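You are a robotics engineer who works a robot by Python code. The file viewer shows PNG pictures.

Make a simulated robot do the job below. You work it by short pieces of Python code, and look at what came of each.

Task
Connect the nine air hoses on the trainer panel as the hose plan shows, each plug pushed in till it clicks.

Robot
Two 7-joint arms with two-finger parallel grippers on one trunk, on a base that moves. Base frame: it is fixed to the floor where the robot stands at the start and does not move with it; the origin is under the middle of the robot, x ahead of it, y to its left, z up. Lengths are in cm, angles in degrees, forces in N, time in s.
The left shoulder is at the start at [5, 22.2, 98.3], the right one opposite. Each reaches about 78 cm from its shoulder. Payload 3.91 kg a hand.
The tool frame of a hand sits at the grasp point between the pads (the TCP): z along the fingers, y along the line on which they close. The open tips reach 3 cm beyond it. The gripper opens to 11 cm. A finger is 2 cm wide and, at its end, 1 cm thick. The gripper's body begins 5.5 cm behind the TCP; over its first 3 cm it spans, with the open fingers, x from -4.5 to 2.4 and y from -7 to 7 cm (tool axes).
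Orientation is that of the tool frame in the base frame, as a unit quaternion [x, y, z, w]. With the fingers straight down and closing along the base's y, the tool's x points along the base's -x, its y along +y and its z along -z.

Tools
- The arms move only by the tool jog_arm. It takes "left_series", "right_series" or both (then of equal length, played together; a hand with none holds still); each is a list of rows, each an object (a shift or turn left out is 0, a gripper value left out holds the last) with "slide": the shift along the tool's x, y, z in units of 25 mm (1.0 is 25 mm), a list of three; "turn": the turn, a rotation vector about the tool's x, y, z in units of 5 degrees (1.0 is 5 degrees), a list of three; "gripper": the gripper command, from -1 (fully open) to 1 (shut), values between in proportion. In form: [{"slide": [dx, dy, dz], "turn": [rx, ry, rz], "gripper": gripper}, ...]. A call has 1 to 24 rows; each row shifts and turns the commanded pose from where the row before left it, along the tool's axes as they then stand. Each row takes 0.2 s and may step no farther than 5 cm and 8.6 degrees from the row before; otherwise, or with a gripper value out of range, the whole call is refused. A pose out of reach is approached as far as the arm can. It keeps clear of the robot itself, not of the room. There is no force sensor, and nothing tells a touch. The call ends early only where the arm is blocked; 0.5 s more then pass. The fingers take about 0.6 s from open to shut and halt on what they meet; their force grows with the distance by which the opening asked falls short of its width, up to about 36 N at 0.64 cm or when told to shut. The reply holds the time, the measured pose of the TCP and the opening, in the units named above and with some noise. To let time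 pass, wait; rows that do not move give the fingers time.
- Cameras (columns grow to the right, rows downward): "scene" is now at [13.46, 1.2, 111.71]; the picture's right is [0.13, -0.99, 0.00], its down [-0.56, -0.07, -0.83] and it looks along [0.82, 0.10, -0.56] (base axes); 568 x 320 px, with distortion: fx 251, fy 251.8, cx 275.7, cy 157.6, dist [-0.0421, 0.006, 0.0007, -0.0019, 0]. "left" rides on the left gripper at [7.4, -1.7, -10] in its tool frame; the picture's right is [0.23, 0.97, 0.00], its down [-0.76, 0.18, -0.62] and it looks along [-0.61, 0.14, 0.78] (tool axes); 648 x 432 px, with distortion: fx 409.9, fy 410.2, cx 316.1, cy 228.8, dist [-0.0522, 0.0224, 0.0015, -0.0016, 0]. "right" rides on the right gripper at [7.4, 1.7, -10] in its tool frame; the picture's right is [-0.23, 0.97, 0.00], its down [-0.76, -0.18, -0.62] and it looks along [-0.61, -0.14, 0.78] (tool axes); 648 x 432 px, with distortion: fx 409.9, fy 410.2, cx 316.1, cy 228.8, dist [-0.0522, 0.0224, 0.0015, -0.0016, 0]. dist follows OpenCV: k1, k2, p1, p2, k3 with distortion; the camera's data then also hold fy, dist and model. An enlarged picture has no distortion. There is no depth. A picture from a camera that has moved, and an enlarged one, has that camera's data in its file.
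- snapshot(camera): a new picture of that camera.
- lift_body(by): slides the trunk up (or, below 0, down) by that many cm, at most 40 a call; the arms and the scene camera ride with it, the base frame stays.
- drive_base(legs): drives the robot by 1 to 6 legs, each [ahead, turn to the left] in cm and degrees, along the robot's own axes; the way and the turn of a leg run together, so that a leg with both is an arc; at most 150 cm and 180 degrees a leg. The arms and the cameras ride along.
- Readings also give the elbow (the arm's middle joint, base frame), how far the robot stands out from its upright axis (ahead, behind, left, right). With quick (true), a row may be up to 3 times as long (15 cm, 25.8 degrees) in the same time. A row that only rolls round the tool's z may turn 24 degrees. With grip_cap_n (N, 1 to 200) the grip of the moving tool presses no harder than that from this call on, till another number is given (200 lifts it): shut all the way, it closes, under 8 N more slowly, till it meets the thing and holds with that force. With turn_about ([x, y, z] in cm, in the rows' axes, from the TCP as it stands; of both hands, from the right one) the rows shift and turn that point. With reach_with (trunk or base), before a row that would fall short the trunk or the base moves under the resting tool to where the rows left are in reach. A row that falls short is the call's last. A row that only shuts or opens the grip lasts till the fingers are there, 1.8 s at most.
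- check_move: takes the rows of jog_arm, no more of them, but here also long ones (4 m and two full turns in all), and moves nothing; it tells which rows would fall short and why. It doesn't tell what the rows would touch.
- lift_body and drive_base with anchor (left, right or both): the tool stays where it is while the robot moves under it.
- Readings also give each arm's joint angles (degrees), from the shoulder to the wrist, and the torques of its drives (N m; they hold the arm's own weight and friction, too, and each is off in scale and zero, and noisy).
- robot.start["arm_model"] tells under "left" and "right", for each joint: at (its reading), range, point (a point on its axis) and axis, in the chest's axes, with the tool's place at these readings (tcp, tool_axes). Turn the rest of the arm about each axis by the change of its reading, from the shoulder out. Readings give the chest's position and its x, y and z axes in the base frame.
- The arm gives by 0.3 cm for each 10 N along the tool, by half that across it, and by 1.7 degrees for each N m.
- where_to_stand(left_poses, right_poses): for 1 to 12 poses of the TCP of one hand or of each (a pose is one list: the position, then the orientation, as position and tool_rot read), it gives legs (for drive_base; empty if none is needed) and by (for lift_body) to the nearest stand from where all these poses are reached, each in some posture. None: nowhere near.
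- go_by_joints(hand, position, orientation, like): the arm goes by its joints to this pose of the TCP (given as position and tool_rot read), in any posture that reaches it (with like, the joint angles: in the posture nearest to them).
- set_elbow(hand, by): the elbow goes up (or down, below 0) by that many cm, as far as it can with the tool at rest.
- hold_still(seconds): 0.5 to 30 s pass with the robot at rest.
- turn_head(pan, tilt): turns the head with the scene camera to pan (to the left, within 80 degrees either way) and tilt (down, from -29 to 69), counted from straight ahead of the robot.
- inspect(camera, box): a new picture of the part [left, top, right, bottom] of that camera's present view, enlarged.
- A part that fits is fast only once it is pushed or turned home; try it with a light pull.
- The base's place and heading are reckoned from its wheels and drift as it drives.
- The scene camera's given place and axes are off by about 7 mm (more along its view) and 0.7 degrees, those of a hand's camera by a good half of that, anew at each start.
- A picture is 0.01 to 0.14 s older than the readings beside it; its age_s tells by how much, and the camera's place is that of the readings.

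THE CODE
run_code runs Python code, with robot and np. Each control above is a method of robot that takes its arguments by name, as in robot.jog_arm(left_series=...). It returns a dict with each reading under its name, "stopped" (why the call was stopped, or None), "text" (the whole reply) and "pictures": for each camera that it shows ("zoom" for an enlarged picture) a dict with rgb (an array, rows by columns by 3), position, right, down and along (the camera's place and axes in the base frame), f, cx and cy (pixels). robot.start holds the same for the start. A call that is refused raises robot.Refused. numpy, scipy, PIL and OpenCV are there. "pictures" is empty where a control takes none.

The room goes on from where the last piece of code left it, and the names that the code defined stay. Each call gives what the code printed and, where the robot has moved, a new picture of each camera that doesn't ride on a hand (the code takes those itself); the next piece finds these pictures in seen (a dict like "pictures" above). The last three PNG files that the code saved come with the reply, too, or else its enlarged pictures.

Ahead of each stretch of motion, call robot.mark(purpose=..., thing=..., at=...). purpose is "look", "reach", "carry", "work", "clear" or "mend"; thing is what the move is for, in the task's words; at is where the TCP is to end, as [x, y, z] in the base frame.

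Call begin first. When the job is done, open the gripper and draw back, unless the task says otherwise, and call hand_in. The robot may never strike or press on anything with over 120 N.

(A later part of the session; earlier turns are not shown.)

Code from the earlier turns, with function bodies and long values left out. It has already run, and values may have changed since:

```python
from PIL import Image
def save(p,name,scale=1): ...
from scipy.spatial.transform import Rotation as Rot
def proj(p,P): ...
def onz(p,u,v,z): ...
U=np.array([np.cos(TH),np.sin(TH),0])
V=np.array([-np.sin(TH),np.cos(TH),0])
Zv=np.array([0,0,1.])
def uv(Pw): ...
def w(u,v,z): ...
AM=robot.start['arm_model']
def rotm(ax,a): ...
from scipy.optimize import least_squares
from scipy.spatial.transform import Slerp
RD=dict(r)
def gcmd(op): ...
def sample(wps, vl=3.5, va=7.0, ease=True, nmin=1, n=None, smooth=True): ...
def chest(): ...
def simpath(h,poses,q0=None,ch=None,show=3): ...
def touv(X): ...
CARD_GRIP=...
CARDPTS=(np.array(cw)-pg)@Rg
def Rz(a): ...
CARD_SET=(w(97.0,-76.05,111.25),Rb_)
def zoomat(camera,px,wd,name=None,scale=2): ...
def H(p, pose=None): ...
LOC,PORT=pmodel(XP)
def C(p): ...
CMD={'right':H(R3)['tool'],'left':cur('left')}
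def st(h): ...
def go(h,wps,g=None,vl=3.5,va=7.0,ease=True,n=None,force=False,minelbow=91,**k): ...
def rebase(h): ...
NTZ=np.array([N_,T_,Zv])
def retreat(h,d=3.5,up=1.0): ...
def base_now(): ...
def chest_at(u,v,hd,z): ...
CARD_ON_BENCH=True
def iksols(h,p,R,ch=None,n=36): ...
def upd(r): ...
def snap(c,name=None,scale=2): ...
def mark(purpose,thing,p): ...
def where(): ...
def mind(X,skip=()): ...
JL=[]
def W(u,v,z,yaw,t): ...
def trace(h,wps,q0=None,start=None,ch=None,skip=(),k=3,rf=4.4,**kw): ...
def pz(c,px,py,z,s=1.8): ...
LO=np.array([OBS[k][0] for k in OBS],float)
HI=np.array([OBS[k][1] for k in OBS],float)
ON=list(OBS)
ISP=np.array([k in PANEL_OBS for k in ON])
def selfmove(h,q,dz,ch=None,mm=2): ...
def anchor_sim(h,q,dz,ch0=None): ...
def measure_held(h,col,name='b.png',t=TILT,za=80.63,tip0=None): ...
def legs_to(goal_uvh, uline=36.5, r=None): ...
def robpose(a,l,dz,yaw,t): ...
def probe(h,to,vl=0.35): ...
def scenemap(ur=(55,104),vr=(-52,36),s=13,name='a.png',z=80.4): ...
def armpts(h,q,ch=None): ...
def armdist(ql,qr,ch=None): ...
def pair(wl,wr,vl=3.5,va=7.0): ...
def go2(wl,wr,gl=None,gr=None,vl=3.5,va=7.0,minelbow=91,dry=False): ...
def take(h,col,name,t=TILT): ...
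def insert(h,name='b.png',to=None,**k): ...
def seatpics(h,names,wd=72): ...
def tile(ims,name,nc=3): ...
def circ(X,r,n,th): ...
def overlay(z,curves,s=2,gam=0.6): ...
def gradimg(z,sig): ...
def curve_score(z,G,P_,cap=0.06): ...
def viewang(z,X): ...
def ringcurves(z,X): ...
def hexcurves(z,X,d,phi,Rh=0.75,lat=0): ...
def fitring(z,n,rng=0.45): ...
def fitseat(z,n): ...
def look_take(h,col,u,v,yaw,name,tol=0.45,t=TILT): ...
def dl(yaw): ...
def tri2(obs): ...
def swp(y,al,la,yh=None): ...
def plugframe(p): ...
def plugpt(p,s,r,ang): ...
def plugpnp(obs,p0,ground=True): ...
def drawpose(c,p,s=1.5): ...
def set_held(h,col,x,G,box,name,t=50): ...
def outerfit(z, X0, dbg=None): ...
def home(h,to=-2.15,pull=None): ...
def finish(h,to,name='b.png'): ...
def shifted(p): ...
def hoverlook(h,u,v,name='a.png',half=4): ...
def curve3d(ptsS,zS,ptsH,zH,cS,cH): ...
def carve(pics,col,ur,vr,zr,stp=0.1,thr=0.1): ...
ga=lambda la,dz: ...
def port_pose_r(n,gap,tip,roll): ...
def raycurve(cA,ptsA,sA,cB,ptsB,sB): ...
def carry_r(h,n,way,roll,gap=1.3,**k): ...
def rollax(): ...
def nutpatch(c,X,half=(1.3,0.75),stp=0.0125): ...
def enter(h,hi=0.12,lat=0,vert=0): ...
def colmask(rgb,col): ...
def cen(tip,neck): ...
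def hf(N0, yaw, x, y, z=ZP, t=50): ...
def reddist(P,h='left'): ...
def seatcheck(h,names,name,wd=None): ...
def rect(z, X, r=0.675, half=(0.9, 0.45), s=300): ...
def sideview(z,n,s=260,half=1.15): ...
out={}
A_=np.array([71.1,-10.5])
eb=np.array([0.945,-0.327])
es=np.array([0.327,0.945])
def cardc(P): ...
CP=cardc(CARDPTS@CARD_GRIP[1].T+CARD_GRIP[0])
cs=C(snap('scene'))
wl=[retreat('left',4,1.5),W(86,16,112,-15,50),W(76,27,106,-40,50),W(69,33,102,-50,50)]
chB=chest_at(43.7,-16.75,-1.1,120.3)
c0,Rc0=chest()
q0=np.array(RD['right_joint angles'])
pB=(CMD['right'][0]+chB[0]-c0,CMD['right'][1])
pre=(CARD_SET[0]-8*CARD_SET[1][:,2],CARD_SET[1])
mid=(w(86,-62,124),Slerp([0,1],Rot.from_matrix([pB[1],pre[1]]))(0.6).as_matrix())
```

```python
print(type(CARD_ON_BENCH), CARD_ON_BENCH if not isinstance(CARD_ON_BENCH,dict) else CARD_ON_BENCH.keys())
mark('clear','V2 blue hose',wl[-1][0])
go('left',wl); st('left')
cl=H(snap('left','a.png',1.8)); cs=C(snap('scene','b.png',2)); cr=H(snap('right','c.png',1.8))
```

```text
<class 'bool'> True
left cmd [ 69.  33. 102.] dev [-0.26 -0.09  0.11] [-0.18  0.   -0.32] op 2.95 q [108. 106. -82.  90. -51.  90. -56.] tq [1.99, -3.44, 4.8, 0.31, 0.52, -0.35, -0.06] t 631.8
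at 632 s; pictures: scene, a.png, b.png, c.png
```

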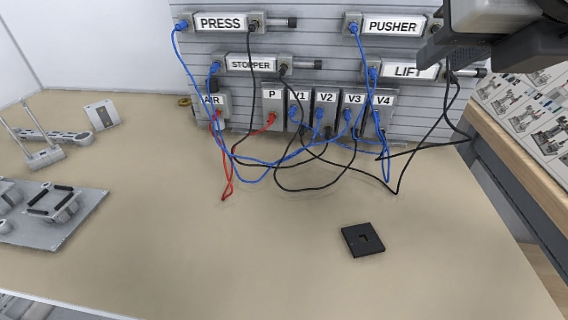

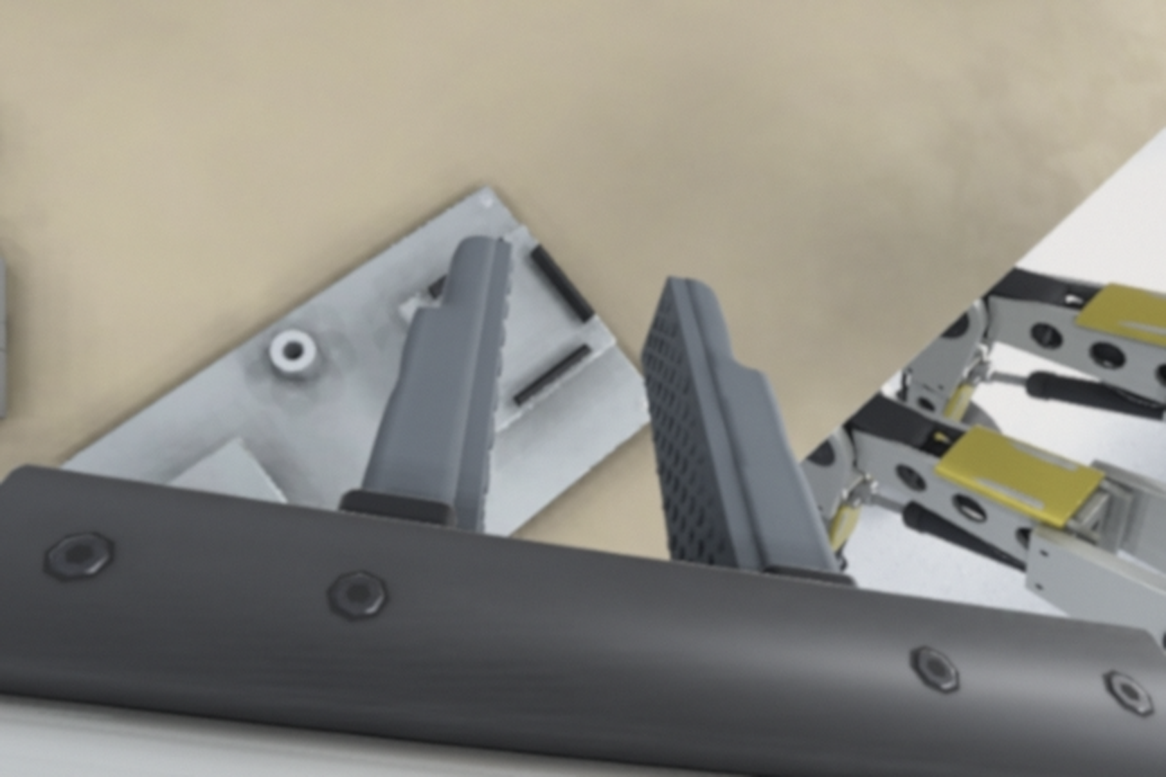

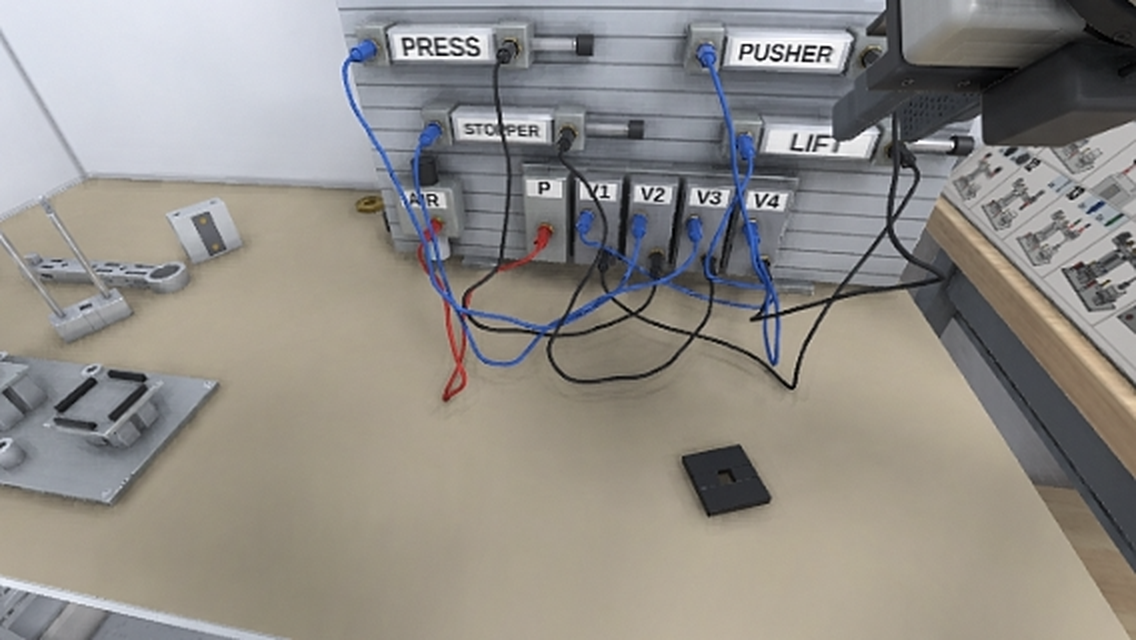

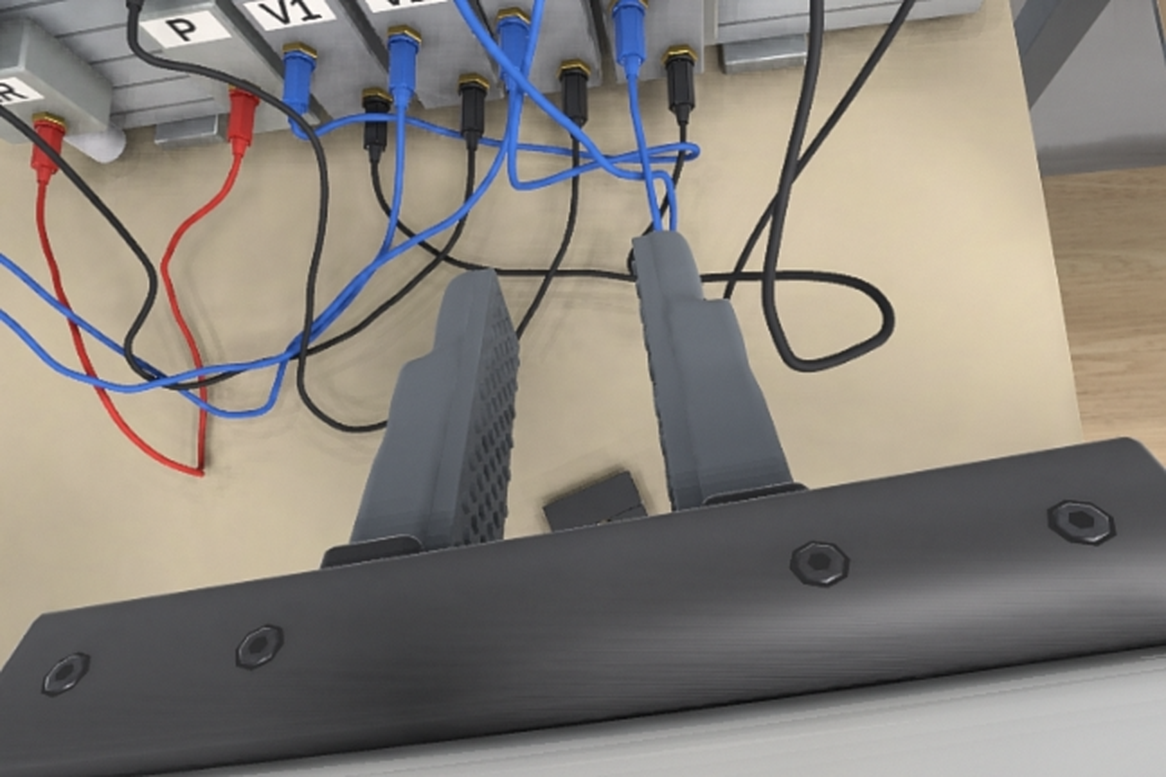

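```python
bx,by,bh=base_now(); Rb=Rz(bh); b0=np.array([bx,by,0])
def symtri(pa,pb,s=1.8):
    def f(p):
        return np.concatenate([(proj(cl,b0+Rb@np.array([p[0],sg*p[2],p[1]]))+.5)*s-.5-px for sg,px in ((-1,pa),(1,pb))])
    r=least_squares(f,[10,40,8]); return r.x.round(1),np.abs(r.fun).max().round(1)
for pa,pb in [((1045,335),(910,478)),((1107,355),(968,507)),((1075,297),(940,437)),((985,355),(862,487)),((955,328),(820,453)),((1015,268),(882,393))]: print(symtri(pa,pb))
print('edge',pz(cl,1100,189,79.95),pz(cl,800,462,79.95))
print('red low corner',tri2([(cs,(446,399),2),(cr,(202,473),1.8)]))
print('L2 low',tri2([(cs,(505,364),2),(cr,(255,413),1.8)]))
print('V3k low',tri2([(cs,(585,381),2),(cr,(350,429),1.8)]))
print('pusher_k',tri2([(cs,(940,278),2),(cr,(888,320),1.8)]))
print('plate corner',tri2([(cs,(217,381),2),(cl,(488,187),1.8)]),tri2([(cs,(110,497),2),(cl,(662,410),1.8)]))
print('strip',tri2([(cs,(141,386),2),(cl,(537,250),1.8)]),tri2([(cs,(113,416),2),(cl,(588,318),1.8)]))
print('square',tri2([(cs,(683,457),2),(cr,(543,508),1.8)]),tri2([(cs,(738,445),2),(cr,(628,470),1.8)]),pz(cs,707,515,79.95,2))
z=H(zoomat('left',(540,250),220,'a.png',1.6))
```

```text
(array([ 7.3, 46.1, 12.5]), np.float64(1.2))
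(array([ 3. , 50.9, 12.5]), np.float64(0.4))
(array([10.6, 53.3, 11.6]), np.float64(0.5))
(array([ 7.3, 36.7, 12.5]), np.float64(2.4))
(array([12.5, 35. , 12.9]), np.float64(1.2))
(array([16.4, 50.1, 11.3]), np.float64(0.8))
edge [58.7 -6.9 80. ] [59.8 20.2 80. ]
red low corner (array([80.08, -0.98, 81.07]), 0.07)
L2 low (array([82.91, -6.33, 83.49]), 0.01)
V3k low (array([ 80.71, -13.66,  84.74]), 0.6)
pusher_k (array([ 80.06, -38.71,  97.21]), 0.05)
plate corner (array([80.29, 23.52, 80.78]), 0.15) (array([66.67, 24.24, 80.88]), 0.28)
strip (array([75.21, 25.47, 85.23]), 0.05) (array([71.76, 25.61, 85.01]), 0.17)
square (array([ 76.1 , -22.88,  80.43]), 0.06) (array([ 77.88, -27.9 ,  80.28]), 0.02) [ 71.  -24.5  80. ]
at 632 s; pictures: a.png
```

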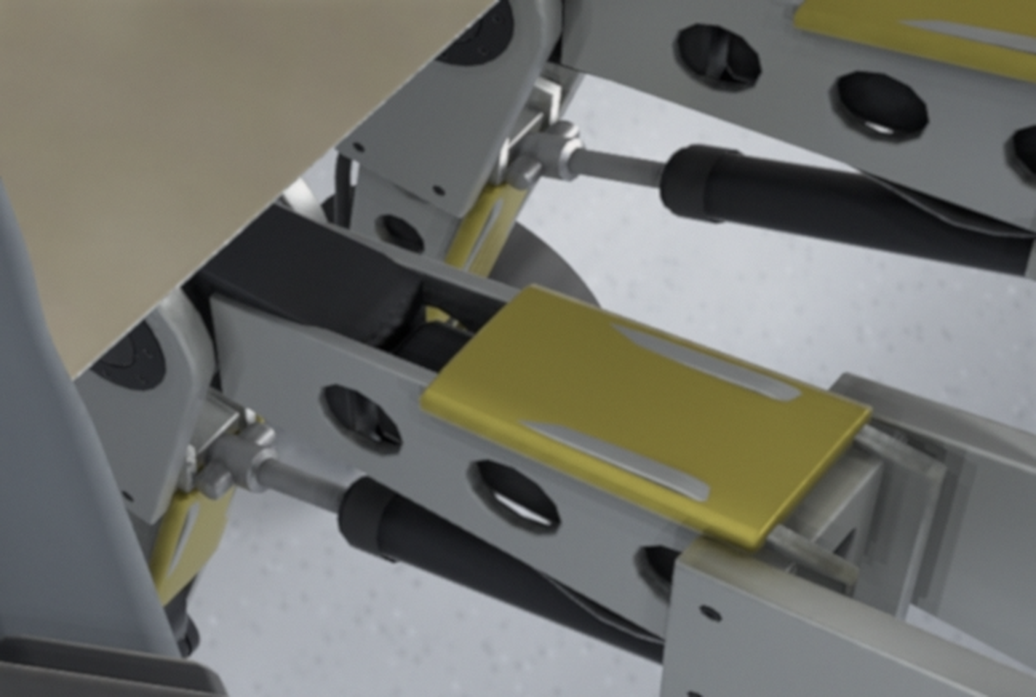

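```python
mark('reach','TRANSFER ARM card',CARD_SET[0])
r=upd(robot.lift_body(by=16)); print(r['stopped']); where()
r=upd(robot.drive_base(legs=[[8.9,0]])); print(r['stopped']); where()
rebase('left'); rebase('right'); st('left'); st('right')
cs=C(snap('scene','a.png',2)); cl=H(snap('left','b.png',1.5)); cr=H(snap('right','c.png',1.5))
print('plate corner px',proj(cs,w(80.3,23.5,80.8))*2,proj(cl,w(80.3,23.5,80.8))*1.5,'square',proj(cs,w(76.1,-22.9,80.4))*2)
```

```text
None
base [ 34.67 -16.58] heading -1.1 chest z 120.5 [44.4, 29.3, 66.8, 48.3]
None
base [ 43.73 -16.84] heading -1.2 chest z 120.4 [44.5, 29.3, 66.8, 48.3]
left cmd [ 77.67  32.82 118.04] dev [ 0.05 -0.01 -0.01] [-0.16  0.03  0.09] op 2.95 q [111. 106. -85.  90. -52.  90. -56.] tq [2.58, -4.8, 4.79, 0.63, 0.57, -0.47, -0.09] t 635.7
right cmd [ 84.64 -30.1  126.05] dev [-0.01 -0.06  0.06] [-0.1   0.06 -0.  ] op 2.64 q [ 114.   45.  -73.  128. -105.   95.   76.] tq [11.45, -0.22, 3.37, -4.06, -0.84, -0.28, -0.01] t 635.7
plate corner px [230.35 543.11] [460.86 326.15] square [662.35 638.37]
at 636 s; pictures: scene, a.png, b.png, c.png
```

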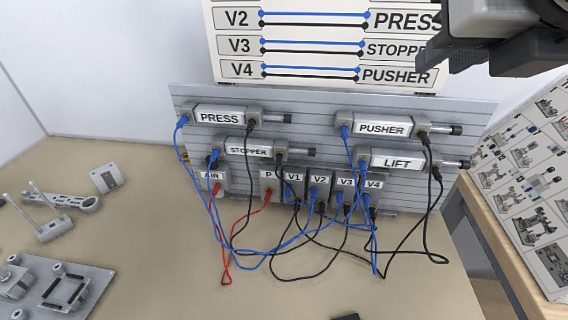

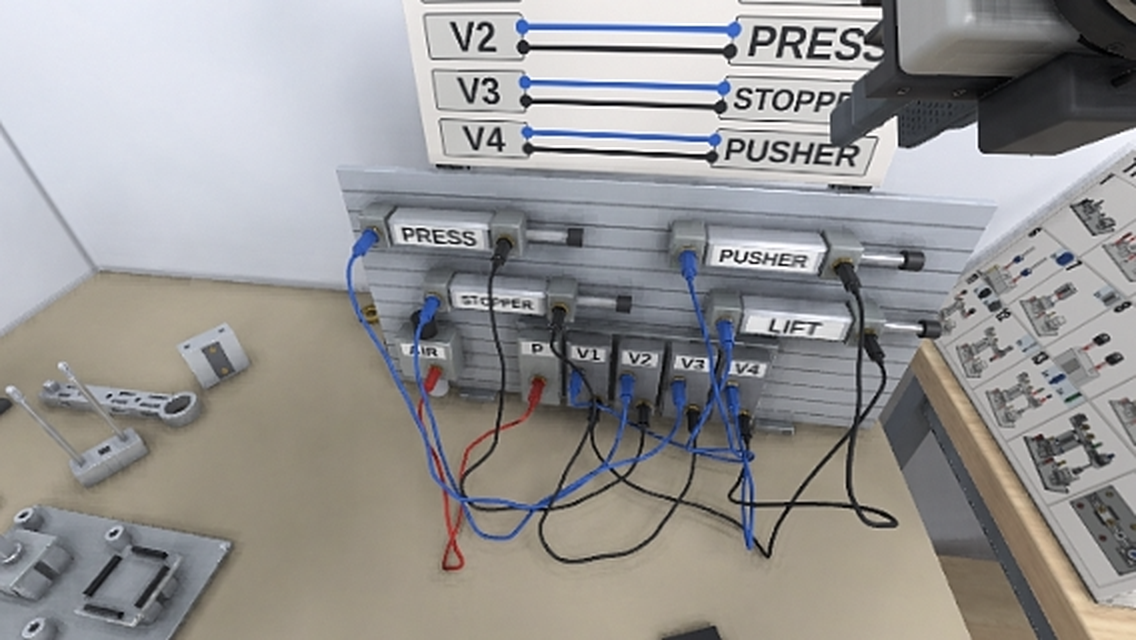

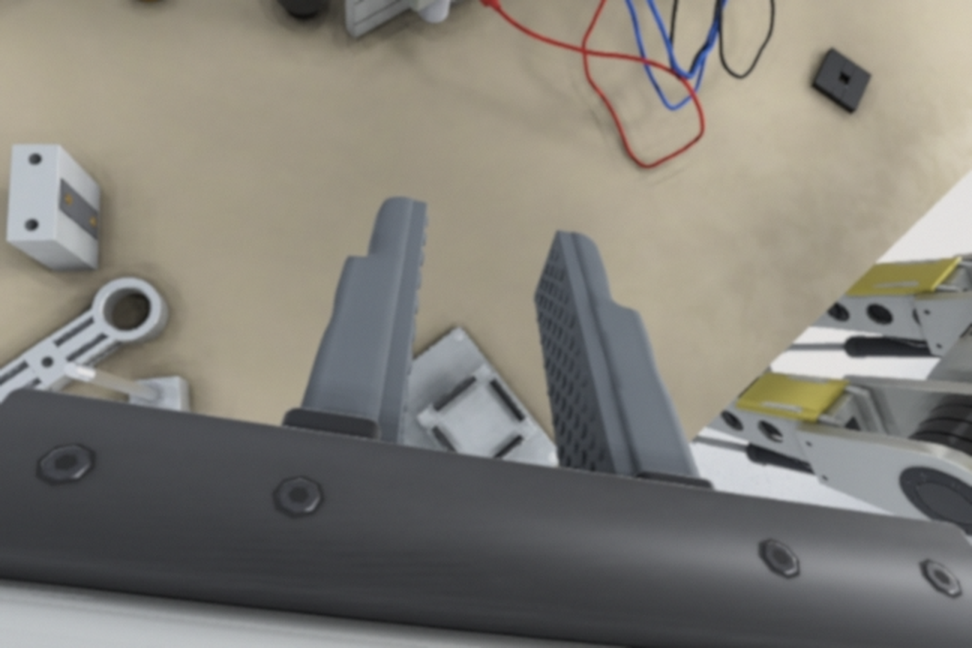

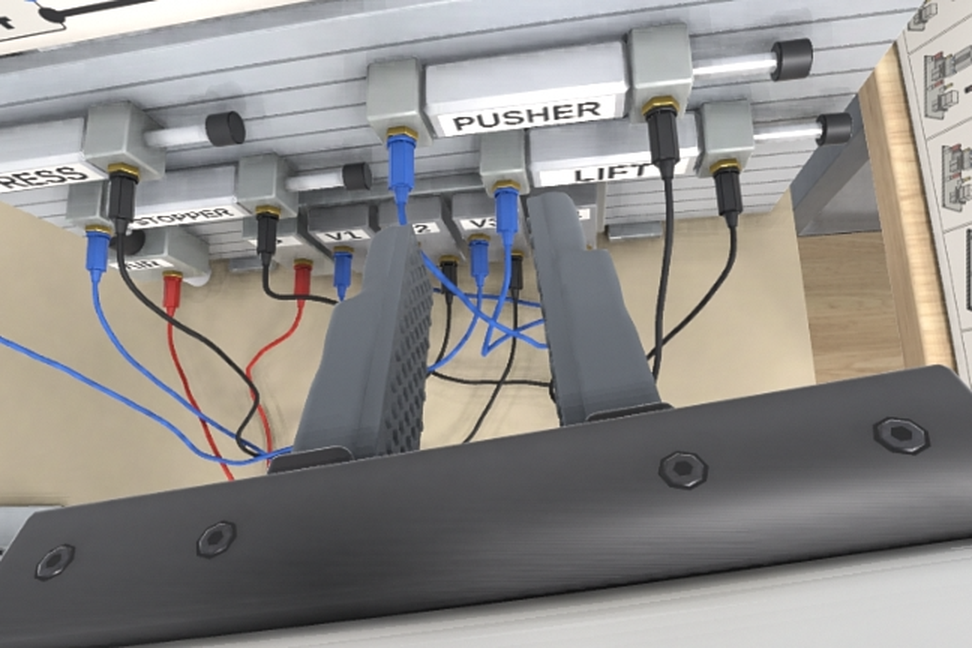

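```python
seatcheck('right',['press_k','stop_b','stop_k','pusher_b','pusher_k','lift_b','lift_k','air','p'],'a.png')
zs=C(zoomat('scene',(360,205),230,'b.png',2.2)); zoomat('scene',(320,30),260,'c.png',1.3);
```

```text
press_k gap 0.116 phi 34 sc 0.85 dist 45
stop_b gap 0.086 phi 34 sc 0.86 dist 56
stop_k gap 0.020 phi 29 sc 0.90 dist 48
pusher_b gap 0.026 phi 29 sc 0.96 dist 37
pusher_k gap 0.098 phi 30 sc 0.94 dist 36
lift_b gap 0.122 phi 30 sc 0.91 dist 43
lift_k gap 0.080 phi 46 sc 0.96 dist 44
air gap 0.074 phi 3 sc 0.89 dist 66
p gap 0.116 phi 18 sc 0.77 dist 59
at 636 s; pictures: a.png, b.png, c.png
```

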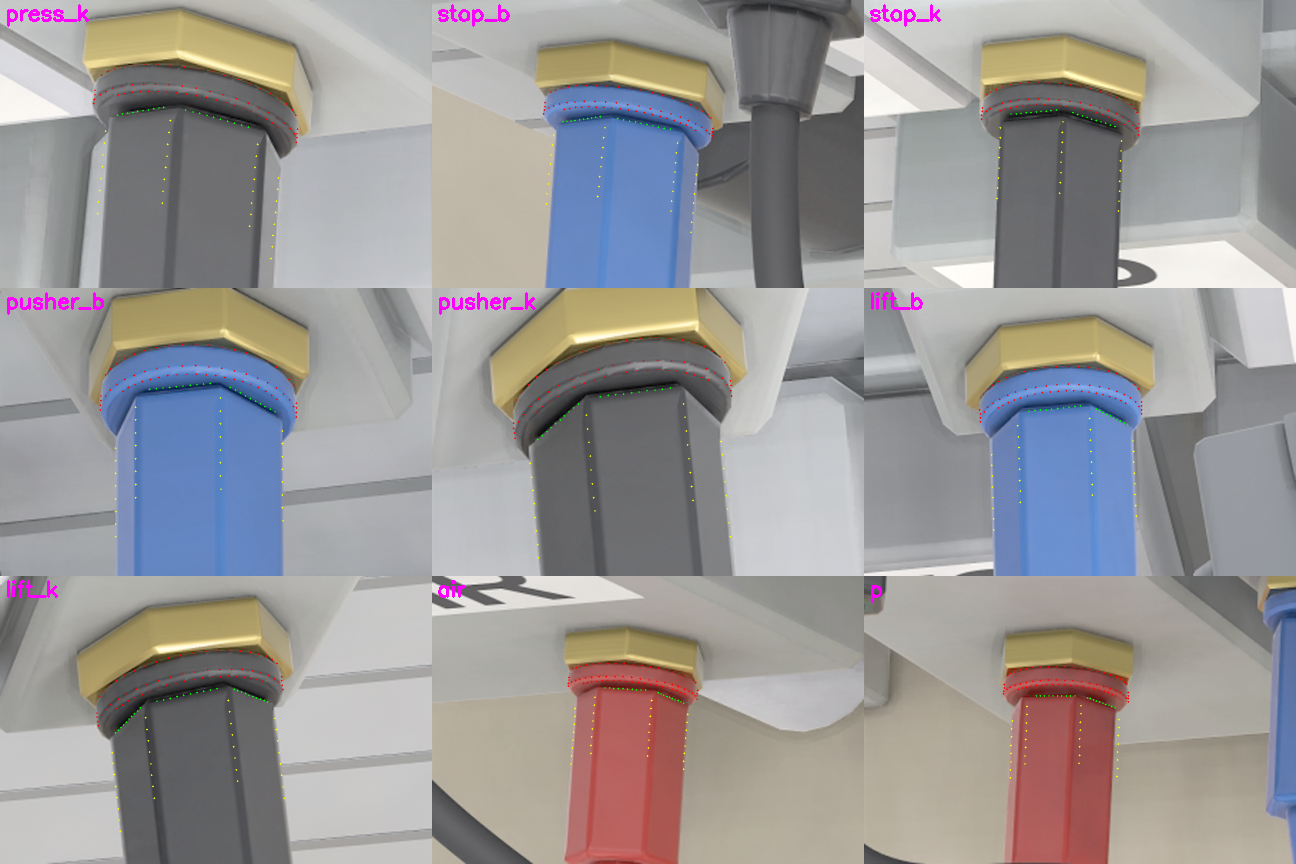

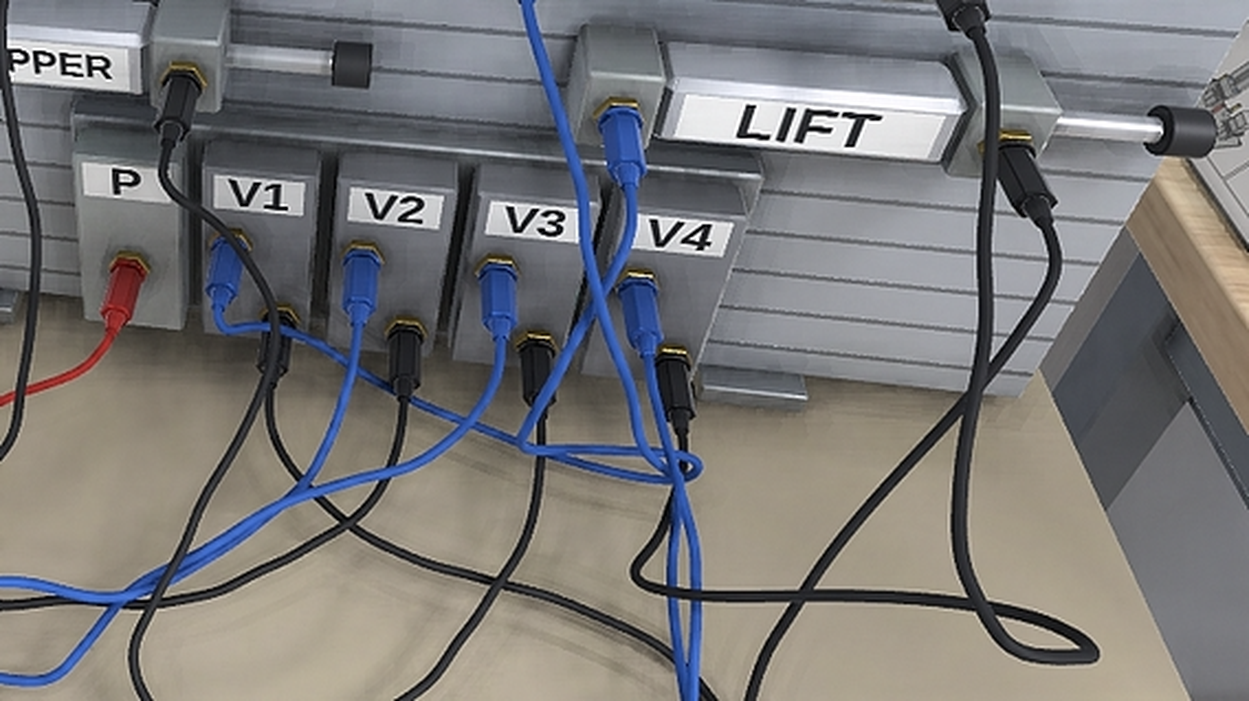

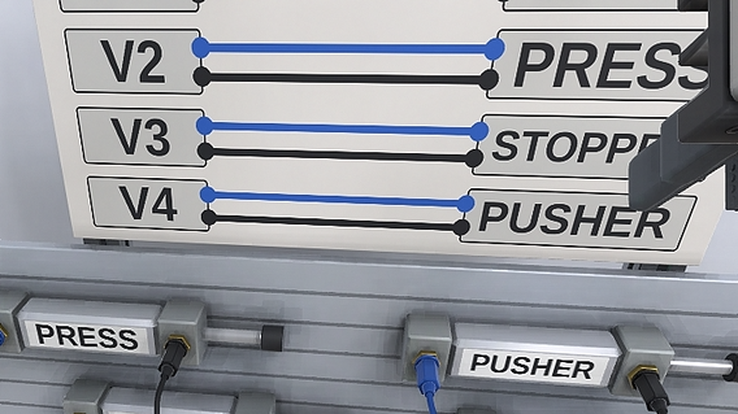

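```python
pre=(CARD_SET[0]-8*CARD_SET[1][:,2],CARD_SET[1])
mid=(w(85.5,-60,124),Slerp([0,1],Rot.from_matrix([CMD['right'][1],pre[1]]))(0.62).as_matrix())
mark('reach','TRANSFER ARM card',CARD_SET[0])
go('right',[mid,pre],g=gcmd(3.5),vl=4.2,va=8); st('right')
cr=H(snap('right')); cs=C(snap('scene'))
def cardlines(P):
    # outline of the card (board and foot) for tool pose P
    def Q(b,s,z): X=w(*(A_+b*eb+s*es),z); return P[0]+P[1]@(CARD_GRIP[1].T@(X-CARD_GRIP[0]))
    f=np.linspace(0,1,25)[:,None]; E=[]
    for a,b in [((0,-.3,80),(0,41.7,80)),((15.2,-.3,105.75),(15.2,41.7,105.75)),((19,-.3,80),(19,41.7,80)),((0,-.3,80),(15.2,-.3,105.75)),((0,41.7,80),(15.2,41.7,105.75)),((0,-.3,80),(19,-.3,80)),((0,41.7,80),(19,41.7,80))]:
        E.append(Q(*a)+f*(Q(*b)-Q(*a)))
    return np.vstack(E)
def showcard(c,P,name,s=1.8):
    X=cardlines(P); X=X[(X-c['position'])@c['along']>3]; Image.fromarray(overlay(c,[(X,(255,0,0))],s=s,gam=1)).save(name)
showcard(cr,CARD_SET,'a.png'); showcard(cs,CARD_SET,'b.png',2)
```

```text
right cmd [ 91.73 -78.89 116.56] dev [-0.27 -0.1   0.18] [0.15 0.23 0.12] op 3.55 q [ 94.  73. -71.  39. -64.  83. -20.] tq [10.23, -0.01, 3.02, 1.72, 1.18, -0.58, 0.04] t 639.8
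at 640 s; pictures: scene, a.png, b.png
```

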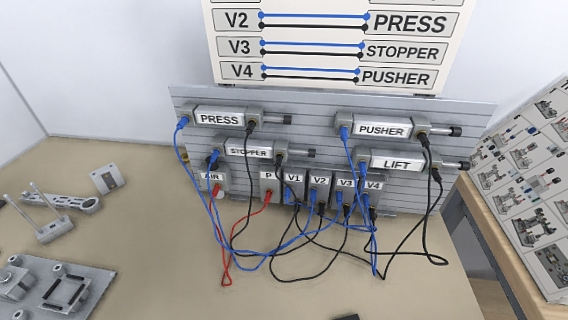

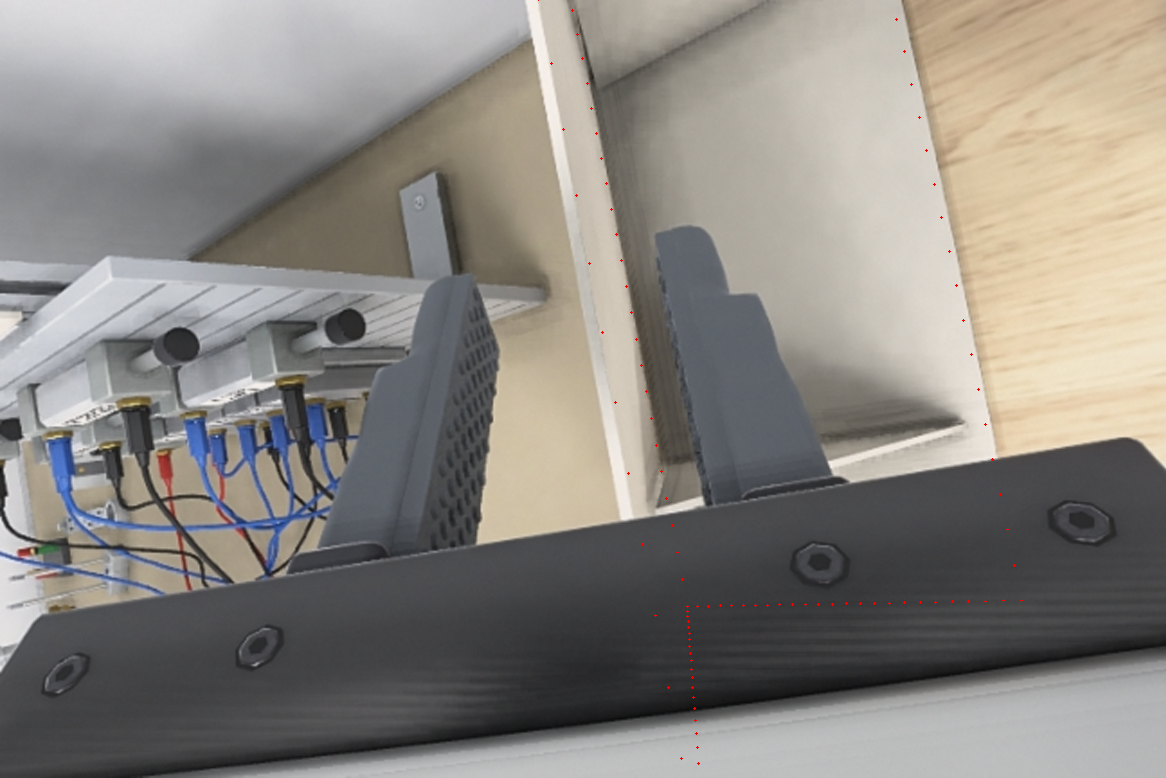

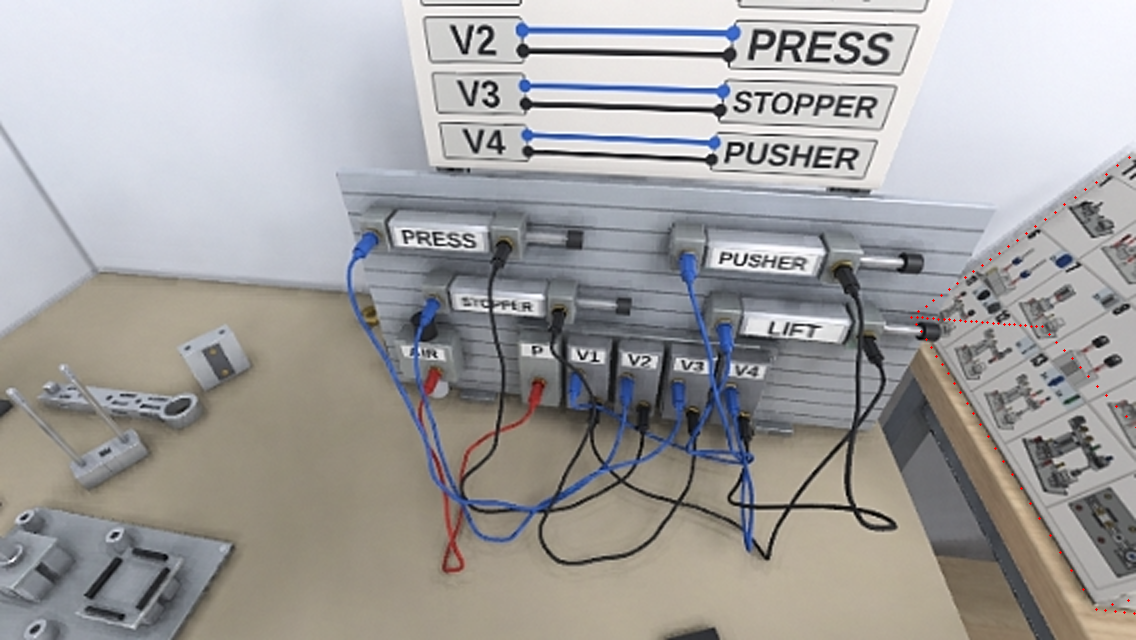

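```python
def tocard(X,P=CARD_SET): return cardc(CARD_GRIP[0]+CARD_GRIP[1]@(P[1].T@(X-P[0])))[0]
zb=80+CARD_SET[0][2]-CARD_GRIP[0][2]; print(zb)
for p in [(963,424),(665,468),(600,88),(770,0),(997,455),(902,0)]: print(p,tocard(onz(cr,p[0]/1.8,p[1]/1.8,zb+0.4)).round(1))
s0=tocard(onz(cr,963/1.8,424/1.8,zb+0.4))[1]
def ons(c,px,py,s_):
    a=tocard(c['position']); b=tocard(onz(c,px,py,zb)); t=(s_-a[1])/(b[1]-a[1]); return (a+t*(b-a)).round(1)
for p in [(900,442),(835,463),(660,510)]: print(p,ons(cr,p[0]/1.8,p[1]/1.8,s0))
zoomat('right',(455,250),230,'a.png',1.6); zoomat('right',(370,60),260,'b.png',1.6);
```

```text
86.11
(963, 424) [18.1  8.6 80.4]
(665, 468) [ 0.6  8.6 80.4]
(600, 88) [ 1.3 33.6 80.5]
(770, 0) [13.1 33.4 80.5]
(997, 455) [19.3  6.9 80.4]
(902, 0) [19.5 30.  80.4]
(900, 442) [16.5  8.6 86.5]
(835, 463) [15.6  8.6 92.6]
(660, 510) [ 12.9   8.6 101. ]
at 640 s; pictures: a.png, b.png
```

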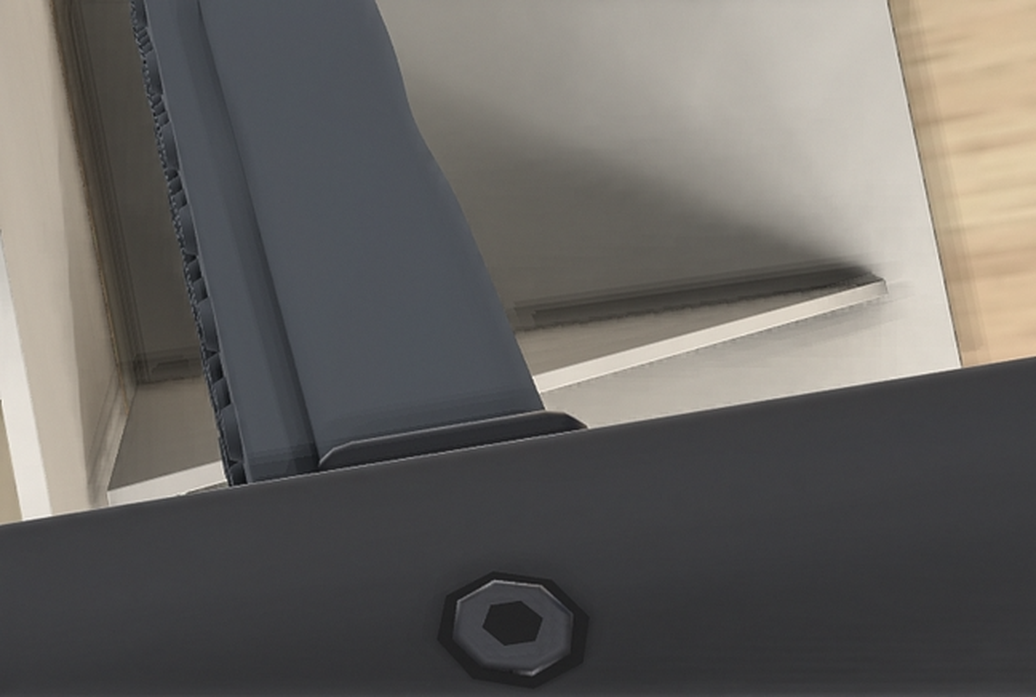

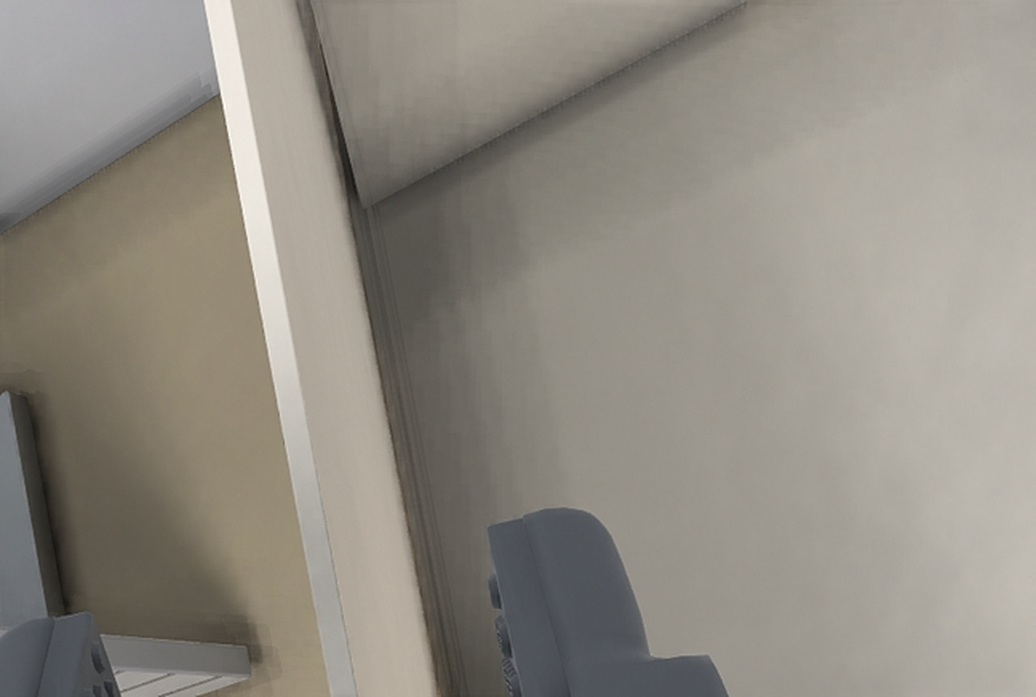

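```python
M0=w(86.75,5.8,80); EB=eb[0]*U+eb[1]*V; ES=es[0]*U+es[1]*V
def cardpose(Mu,Mv,dyaw,tilt=0,h=0):
    p,R=CARD_GRIP; Bk=M0+9.5*EB; Rt=rotm(ES,np.radians(tilt)); p=Bk+Rt@(p-Bk); R=Rt@R
    Ry=Rz(dyaw); return (w(Mu,Mv,80+h)+Ry@(p-M0),Ry@R)
def tcpw(u,v,z,dyaw): return (w(u,v,z),Rz(dyaw)@CARD_GRIP[1])
CL=(cardlines(CARD_GRIP)-CARD_GRIP[0])@CARD_GRIP[1]; CT=np.vstack([CL,CARDPTS+(CARD_GRIP[1].T@(0.5*Zv))])
def corners(P): return touv(CL[[0,24,50,74,25,49]]@P[1].T+P[0]).round(1)
def boxd(Q,lo,hi): d=np.maximum(np.array(lo)-Q,Q-np.array(hi)); return (np.linalg.norm(np.maximum(d,0),axis=1)+np.minimum(d.max(1),0)).min()
def cardtrace(wps,q0,start,ch,ql,k=2,**kw):
    ps=sample([start]+list(wps),**kw); o=simpath('right',ps,q0,ch,show=0); rg=np.array(AM['right']['range']); cu=uv(ch[0]); LA,lr=armpts('left',ql,ch)
    for i,(q,e,pts) in enumerate(o):
        if i%k!=k-1 and i!=len(o)-1: continue
        X=CT@ps[i][1].T+ps[i][0]; Q=touv(X); f=np.linspace(0,1,12)[:,None]
        arm=np.vstack([pts[1]+f*(pts[3]-pts[1]),pts[3]+f*(pts[5]-pts[3])]); da=np.linalg.norm(X[:,None]-arm[None],axis=2).min()-5
        dl_=(np.linalg.norm(X[:,None]-LA[None],axis=2)-lr[None]).min(); m=mind(X,('table','baseplate'))
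        print(i,uv(ps[i][0]).round(),q.round().astype(int),'e%.1f m%d'%(e,np.minimum(q-rg[:,0],rg[:,1]-q).min()),'arm %.0f left %.0f'%(da,dl_),'torso %.0f'%boxd(Q,[cu[0]-20,cu[1]-16,60],[cu[0]+15,cu[1]+16,150]),'hose %.1f'%boxd(Q,[79,-46,80],[100,1,102]),'plate %.1f blk %.1f sq %.1f'%(boxd(Q,[66.5,23.5,79],[80.4,53,80.9]),boxd(Q,[70,24.8,79],[77.5,34,85.3]),boxd(Q,[70.5,-30,79],[77,-22.9,81])),ON[m.argmin()],m.min().round(1),'zmin %.1f'%Q[:,2].min(),'LR %.0f'%armdist(ql,q,ch))
    return o[-1][0]
ql=np.array(RD['left_joint angles']); chN=chest(); 
up=(CARD_SET[0]+5.5*Zv-3*U,CARD_SET[1])
q1=cardtrace([CARD_SET,(CARD_SET[0]+2.5*Zv,CARD_SET[1]),up],np.array(RD['right_joint angles']),CMD['right'],chN,ql)
DB=7.5; chC=(chN[0]-DB*chN[1][:,0],chN[1]); up2=(up[0]-DB*chN[1][:,0],up[1])
S0=cardpose(69.3,0.6,12,4,0.25); print(corners(S0))
wc=[tcpw(75,-74,117.5,-68),tcpw(67,-69,117.5,-38),tcpw(64.5,-60,117,-8),tcpw(66,-45,115,12),cardpose(66.5,-16,14,2,6),cardpose(67,-1.5,13,4,3),S0]
q2=cardtrace(wc,q1,up2,chC,ql)
S1=cardpose(76,1.0,11,4,0.25); S2=cardpose(81,2.6,5,4,0.25); S3=cardpose(84.6,4.5,-1,2.5,0.25); S4=cardpose(84.6,4.5,-1,0,0)
for S_ in (S1,S2,S3,S4): print(corners(S_).tolist())
q3=cardtrace([S1,S2,S3,S4],q2,S0,chC,ql,k=1,vl=2.0,va=3)
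```

```text
1 [ 96. -77. 112.] [ 86  69 -72  39 -60  74 -22] e0.0 m36 arm 6 left 96 torso 35 hose 15.3 plate 85.0 blk 86.1 sq 31.8 blocks -1.0 zmin 86.3 LR 93
3 [ 97. -76. 114.] [ 91  66 -72  36 -63  77 -20] e0.0 m34 arm 5 left 94 torso 35 hose 14.8 plate 84.7 blk 85.7 sq 32.0 blocks 0.3 zmin 89.1 LR 92
5 [ 94. -76. 117.] [ 93  73 -72  46 -64  78 -15] e0.0 m36 arm 4 left 94 torso 33 hose 14.9 plate 85.0 blk 85.8 sq 32.6 blocks 2.7 zmin 91.5 LR 93
[[ 57.4 -18.9  81.6]
 [ 62.6  22.8  81.6]
 [ 76.2 -21.2  80.2]
 [ 81.4  20.4  80.2]
 [ 74.2 -21.  106.2]
 [ 79.4  20.7 106.2]]
1 [ 81. -75. 117.] [ 91  86 -71  62 -60  79 -12] e0.0 m36 arm 4 left 93 torso 30 hose 14.5 plate 84.8 blk 85.6 sq 32.5 blocks 3.1 zmin 92.0 LR 94
3 [ 75. -74. 118.] [ 90  96 -72  74 -55  81 -14] e0.0 m34 arm 4 left 92 torso 28 hose 11.6 plate 82.9 blk 84.0 sq 31.2 blocks 3.4 zmin 92.4 LR 94
5 [ 70. -72. 118.] [ 91 100 -72  75 -49  91 -25] e0.0 m24 arm 3 left 86 torso 29 hose 4.6 plate 75.5 blk 76.6 sq 25.9 blocks 3.4 zmin 92.4 LR 94
7 [ 67. -69. 118.] [ 91 101 -73  78 -45 100 -33] e0.0 m15 arm 4 left 78 torso 25 hose -1.3 plate 68.6 blk 69.4 sq 18.4 blocks 3.4 zmin 92.4 LR 94
9 [ 65. -66. 117.] [ 91 100 -73  82 -42 106 -38] e0.0 m9 arm 4 left 72 torso 19 hose -0.3 plate 63.0 blk 63.7 sq 14.1 blocks 3.3 zmin 92.3 LR 92
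11 [ 65. -61. 117.] [ 91  98 -74  89 -39 109 -42] e0.0 m6 arm 4 left 67 torso 12 hose -1.7 plate 57.8 blk 58.6 sq 12.4 blocks 3.0 zmin 92.0 LR 88
13 [ 65. -56. 117.] [ 91  95 -75  99 -37 106 -41] e0.0 m9 arm 4 left 62 torso 6 hose 1.8 plate 53.0 blk 54.1 sq 10.6 blocks 2.4 zmin 91.4 LR 82
15 [ 65. -48. 115.] [ 90  89 -76 108 -36  99 -39] e0.0 m15 arm 4 left 54 torso 2 hose 4.5 plate 47.5 blk 48.8 sq 9.3 blocks 3.5 zmin 90.3 LR 75
17 [ 67. -42. 115.] [ 89  79 -77 112 -37  91 -34] e0.0 m23 arm 4 left 47 torso 2 hose 5.1 plate 41.3 blk 42.3 sq 8.4 bench 4.1 zmin 89.4 LR 69
19 [ 68. -35. 114.] [ 89  69 -78 114 -40  82 -27] e0.0 m29 arm 5 left 41 torso 2 hose 3.9 plate 34.6 blk 35.6 sq 7.4 bench 5.8 zmin 88.4 LR 62
21 [ 70. -28. 113.] [ 89  57 -80 112 -44  75 -21] e0.0 m31 arm 5 left 34 torso 3 hose 2.6 plate 27.9 blk 28.8 sq 6.4 bench 11.7 zmin 87.4 LR 55
23 [ 72. -22. 112.] [ 89  44 -82 108 -47  69 -16] e0.0 m36 arm 6 left 28 torso 4 hose 1.6 plate 21.2 blk 22.0 sq 5.4 bench 18.2 zmin 86.4 LR 49
25 [ 73. -15. 111.] [ 88  32 -84 101 -50  64 -12] e0.0 m43 arm 6 left 22 torso 4 hose 1.4 plate 14.2 blk 15.0 sq 4.3 valves 22.4 zmin 85.3 LR 42
27 [ 73.  -8. 109.] [ 88  19 -86  93 -52  59  -9] e0.0 m42 arm 7 left 16 torso 4 hose 2.1 plate 7.3 blk 7.9 sq 2.9 airunit 22.8 zmin 83.9 LR 35
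29 [ 75.  -4. 107.] [ 85  11 -88  83 -54  58 -12] e0.0 m34 arm 7 left 15 torso 5 hose 0.8 plate 2.3 blk 3.5 sq 1.2 post 19.5 zmin 81.2 LR 32
30 [ 76.  -3. 106.] [ 84  10 -88  80 -54  58 -13] e0.0 m32 arm 7 left 16 torso 6 hose 0.1 plate 1.3 blk 2.9 sq 1.7 post 18.8 zmin 80.2 LR 32
[[63.8, -18.3, 81.6], [69.7, 23.3, 81.6], [82.5, -21.0, 80.2], [88.4, 20.6, 80.2], [80.5, -20.7, 106.2], [86.4, 20.9, 106.2]]
[[66.8, -15.3, 81.6], [77.0, 25.4, 81.6], [85.2, -19.9, 80.2], [95.4, 20.8, 80.2], [83.3, -19.4, 106.2], [93.5, 21.3, 106.2]]
[[68.6, -11.8, 81.1], [83.0, 27.6, 81.1], [86.4, -18.3, 80.2], [100.8, 21.1, 80.2], [83.9, -17.4, 106.1], [98.3, 22.0, 106.1]]
[[68.6, -11.8, 80.0], [83.0, 27.6, 80.0], [86.4, -18.3, 80.0], [100.8, 21.1, 80.0], [82.8, -17.0, 105.8], [97.3, 22.4, 105.8]]
0 [ 77.  -3. 106.] [ 84   9 -88  77 -53  60 -15] e0.0 m31 arm 7 left 17 torso 7 hose -0.2 plate 1.2 blk 2.8 sq 1.6 post 18.7 zmin 80.2 LR 32
1 [ 79.  -3. 106.] [ 84   7 -87  71 -52  62 -18] e0.0 m29 arm 7 left 18 torso 9 hose -0.2 plate 1.0 blk 2.4 sq 1.9 airunit 17.3 zmin 80.2 LR 33
2 [ 81.  -3. 106.] [ 84   4 -86  64 -51  65 -21] e0.0 m27 arm 7 left 19 torso 11 hose -0.4 plate 0.8 blk 2.0 sq 2.3 airunit 15.3 zmin 80.2 LR 33
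3 [ 83.  -3. 106.] [ 84   1 -86  57 -51  68 -24] e0.0 m24 arm 7 left 20 torso 13 hose -0.6 plate 0.6 blk 1.4 sq 2.8 airunit 13.1 zmin 80.2 LR 33
4 [ 85.  -3. 106.] [ 84  -1 -85  50 -50  69 -25] e0.0 m21 arm 7 left 22 torso 14 hose -2.0 plate 0.4 blk 0.5 sq 3.6 airunit 10.4 zmin 80.2 LR 34
5 [ 87.  -2. 106.] [ 84  -5 -85  43 -50  70 -27] e0.0 m18 arm 7 left 24 torso 15 hose -2.2 plate 0.4 blk -0.5 sq 4.7 airunit 7.9 zmin 80.2 LR 34
6 [ 88.  -1. 106.] [ 85  -8 -85  36 -50  70 -27] e0.0 m14 arm 7 left 26 torso 17 hose -2.9 plate 0.4 blk 1.6 sq 6.1 airunit 5.6 zmin 80.3 LR 34
7 [ 89.  -1. 106.] [ 85 -11 -85  32 -51  68 -27] e0.0 m12 arm 7 left 28 torso 17 hose -3.4 plate 0.8 blk 3.8 sq 7.4 airunit 3.7 zmin 80.3 LR 34
8 [ 89.  -0. 105.] [ 85  -9 -86  37 -52  65 -24] e0.0 m14 arm 7 left 28 torso 18 hose -3.2 plate 1.3 blk 4.4 sq 7.6 airunit 3.2 zmin 80.1 LR 34
9 [ 88.  -0. 105.] [ 85  -7 -87  42 -53  62 -22] e0.0 m15 arm 7 left 27 torso 17 hose -3.0 plate 1.1 blk 4.2 sq 7.5 airunit 3.4 zmin 80.0 LR 33
at 640 s; pictures: none, as the robot has not moved
```

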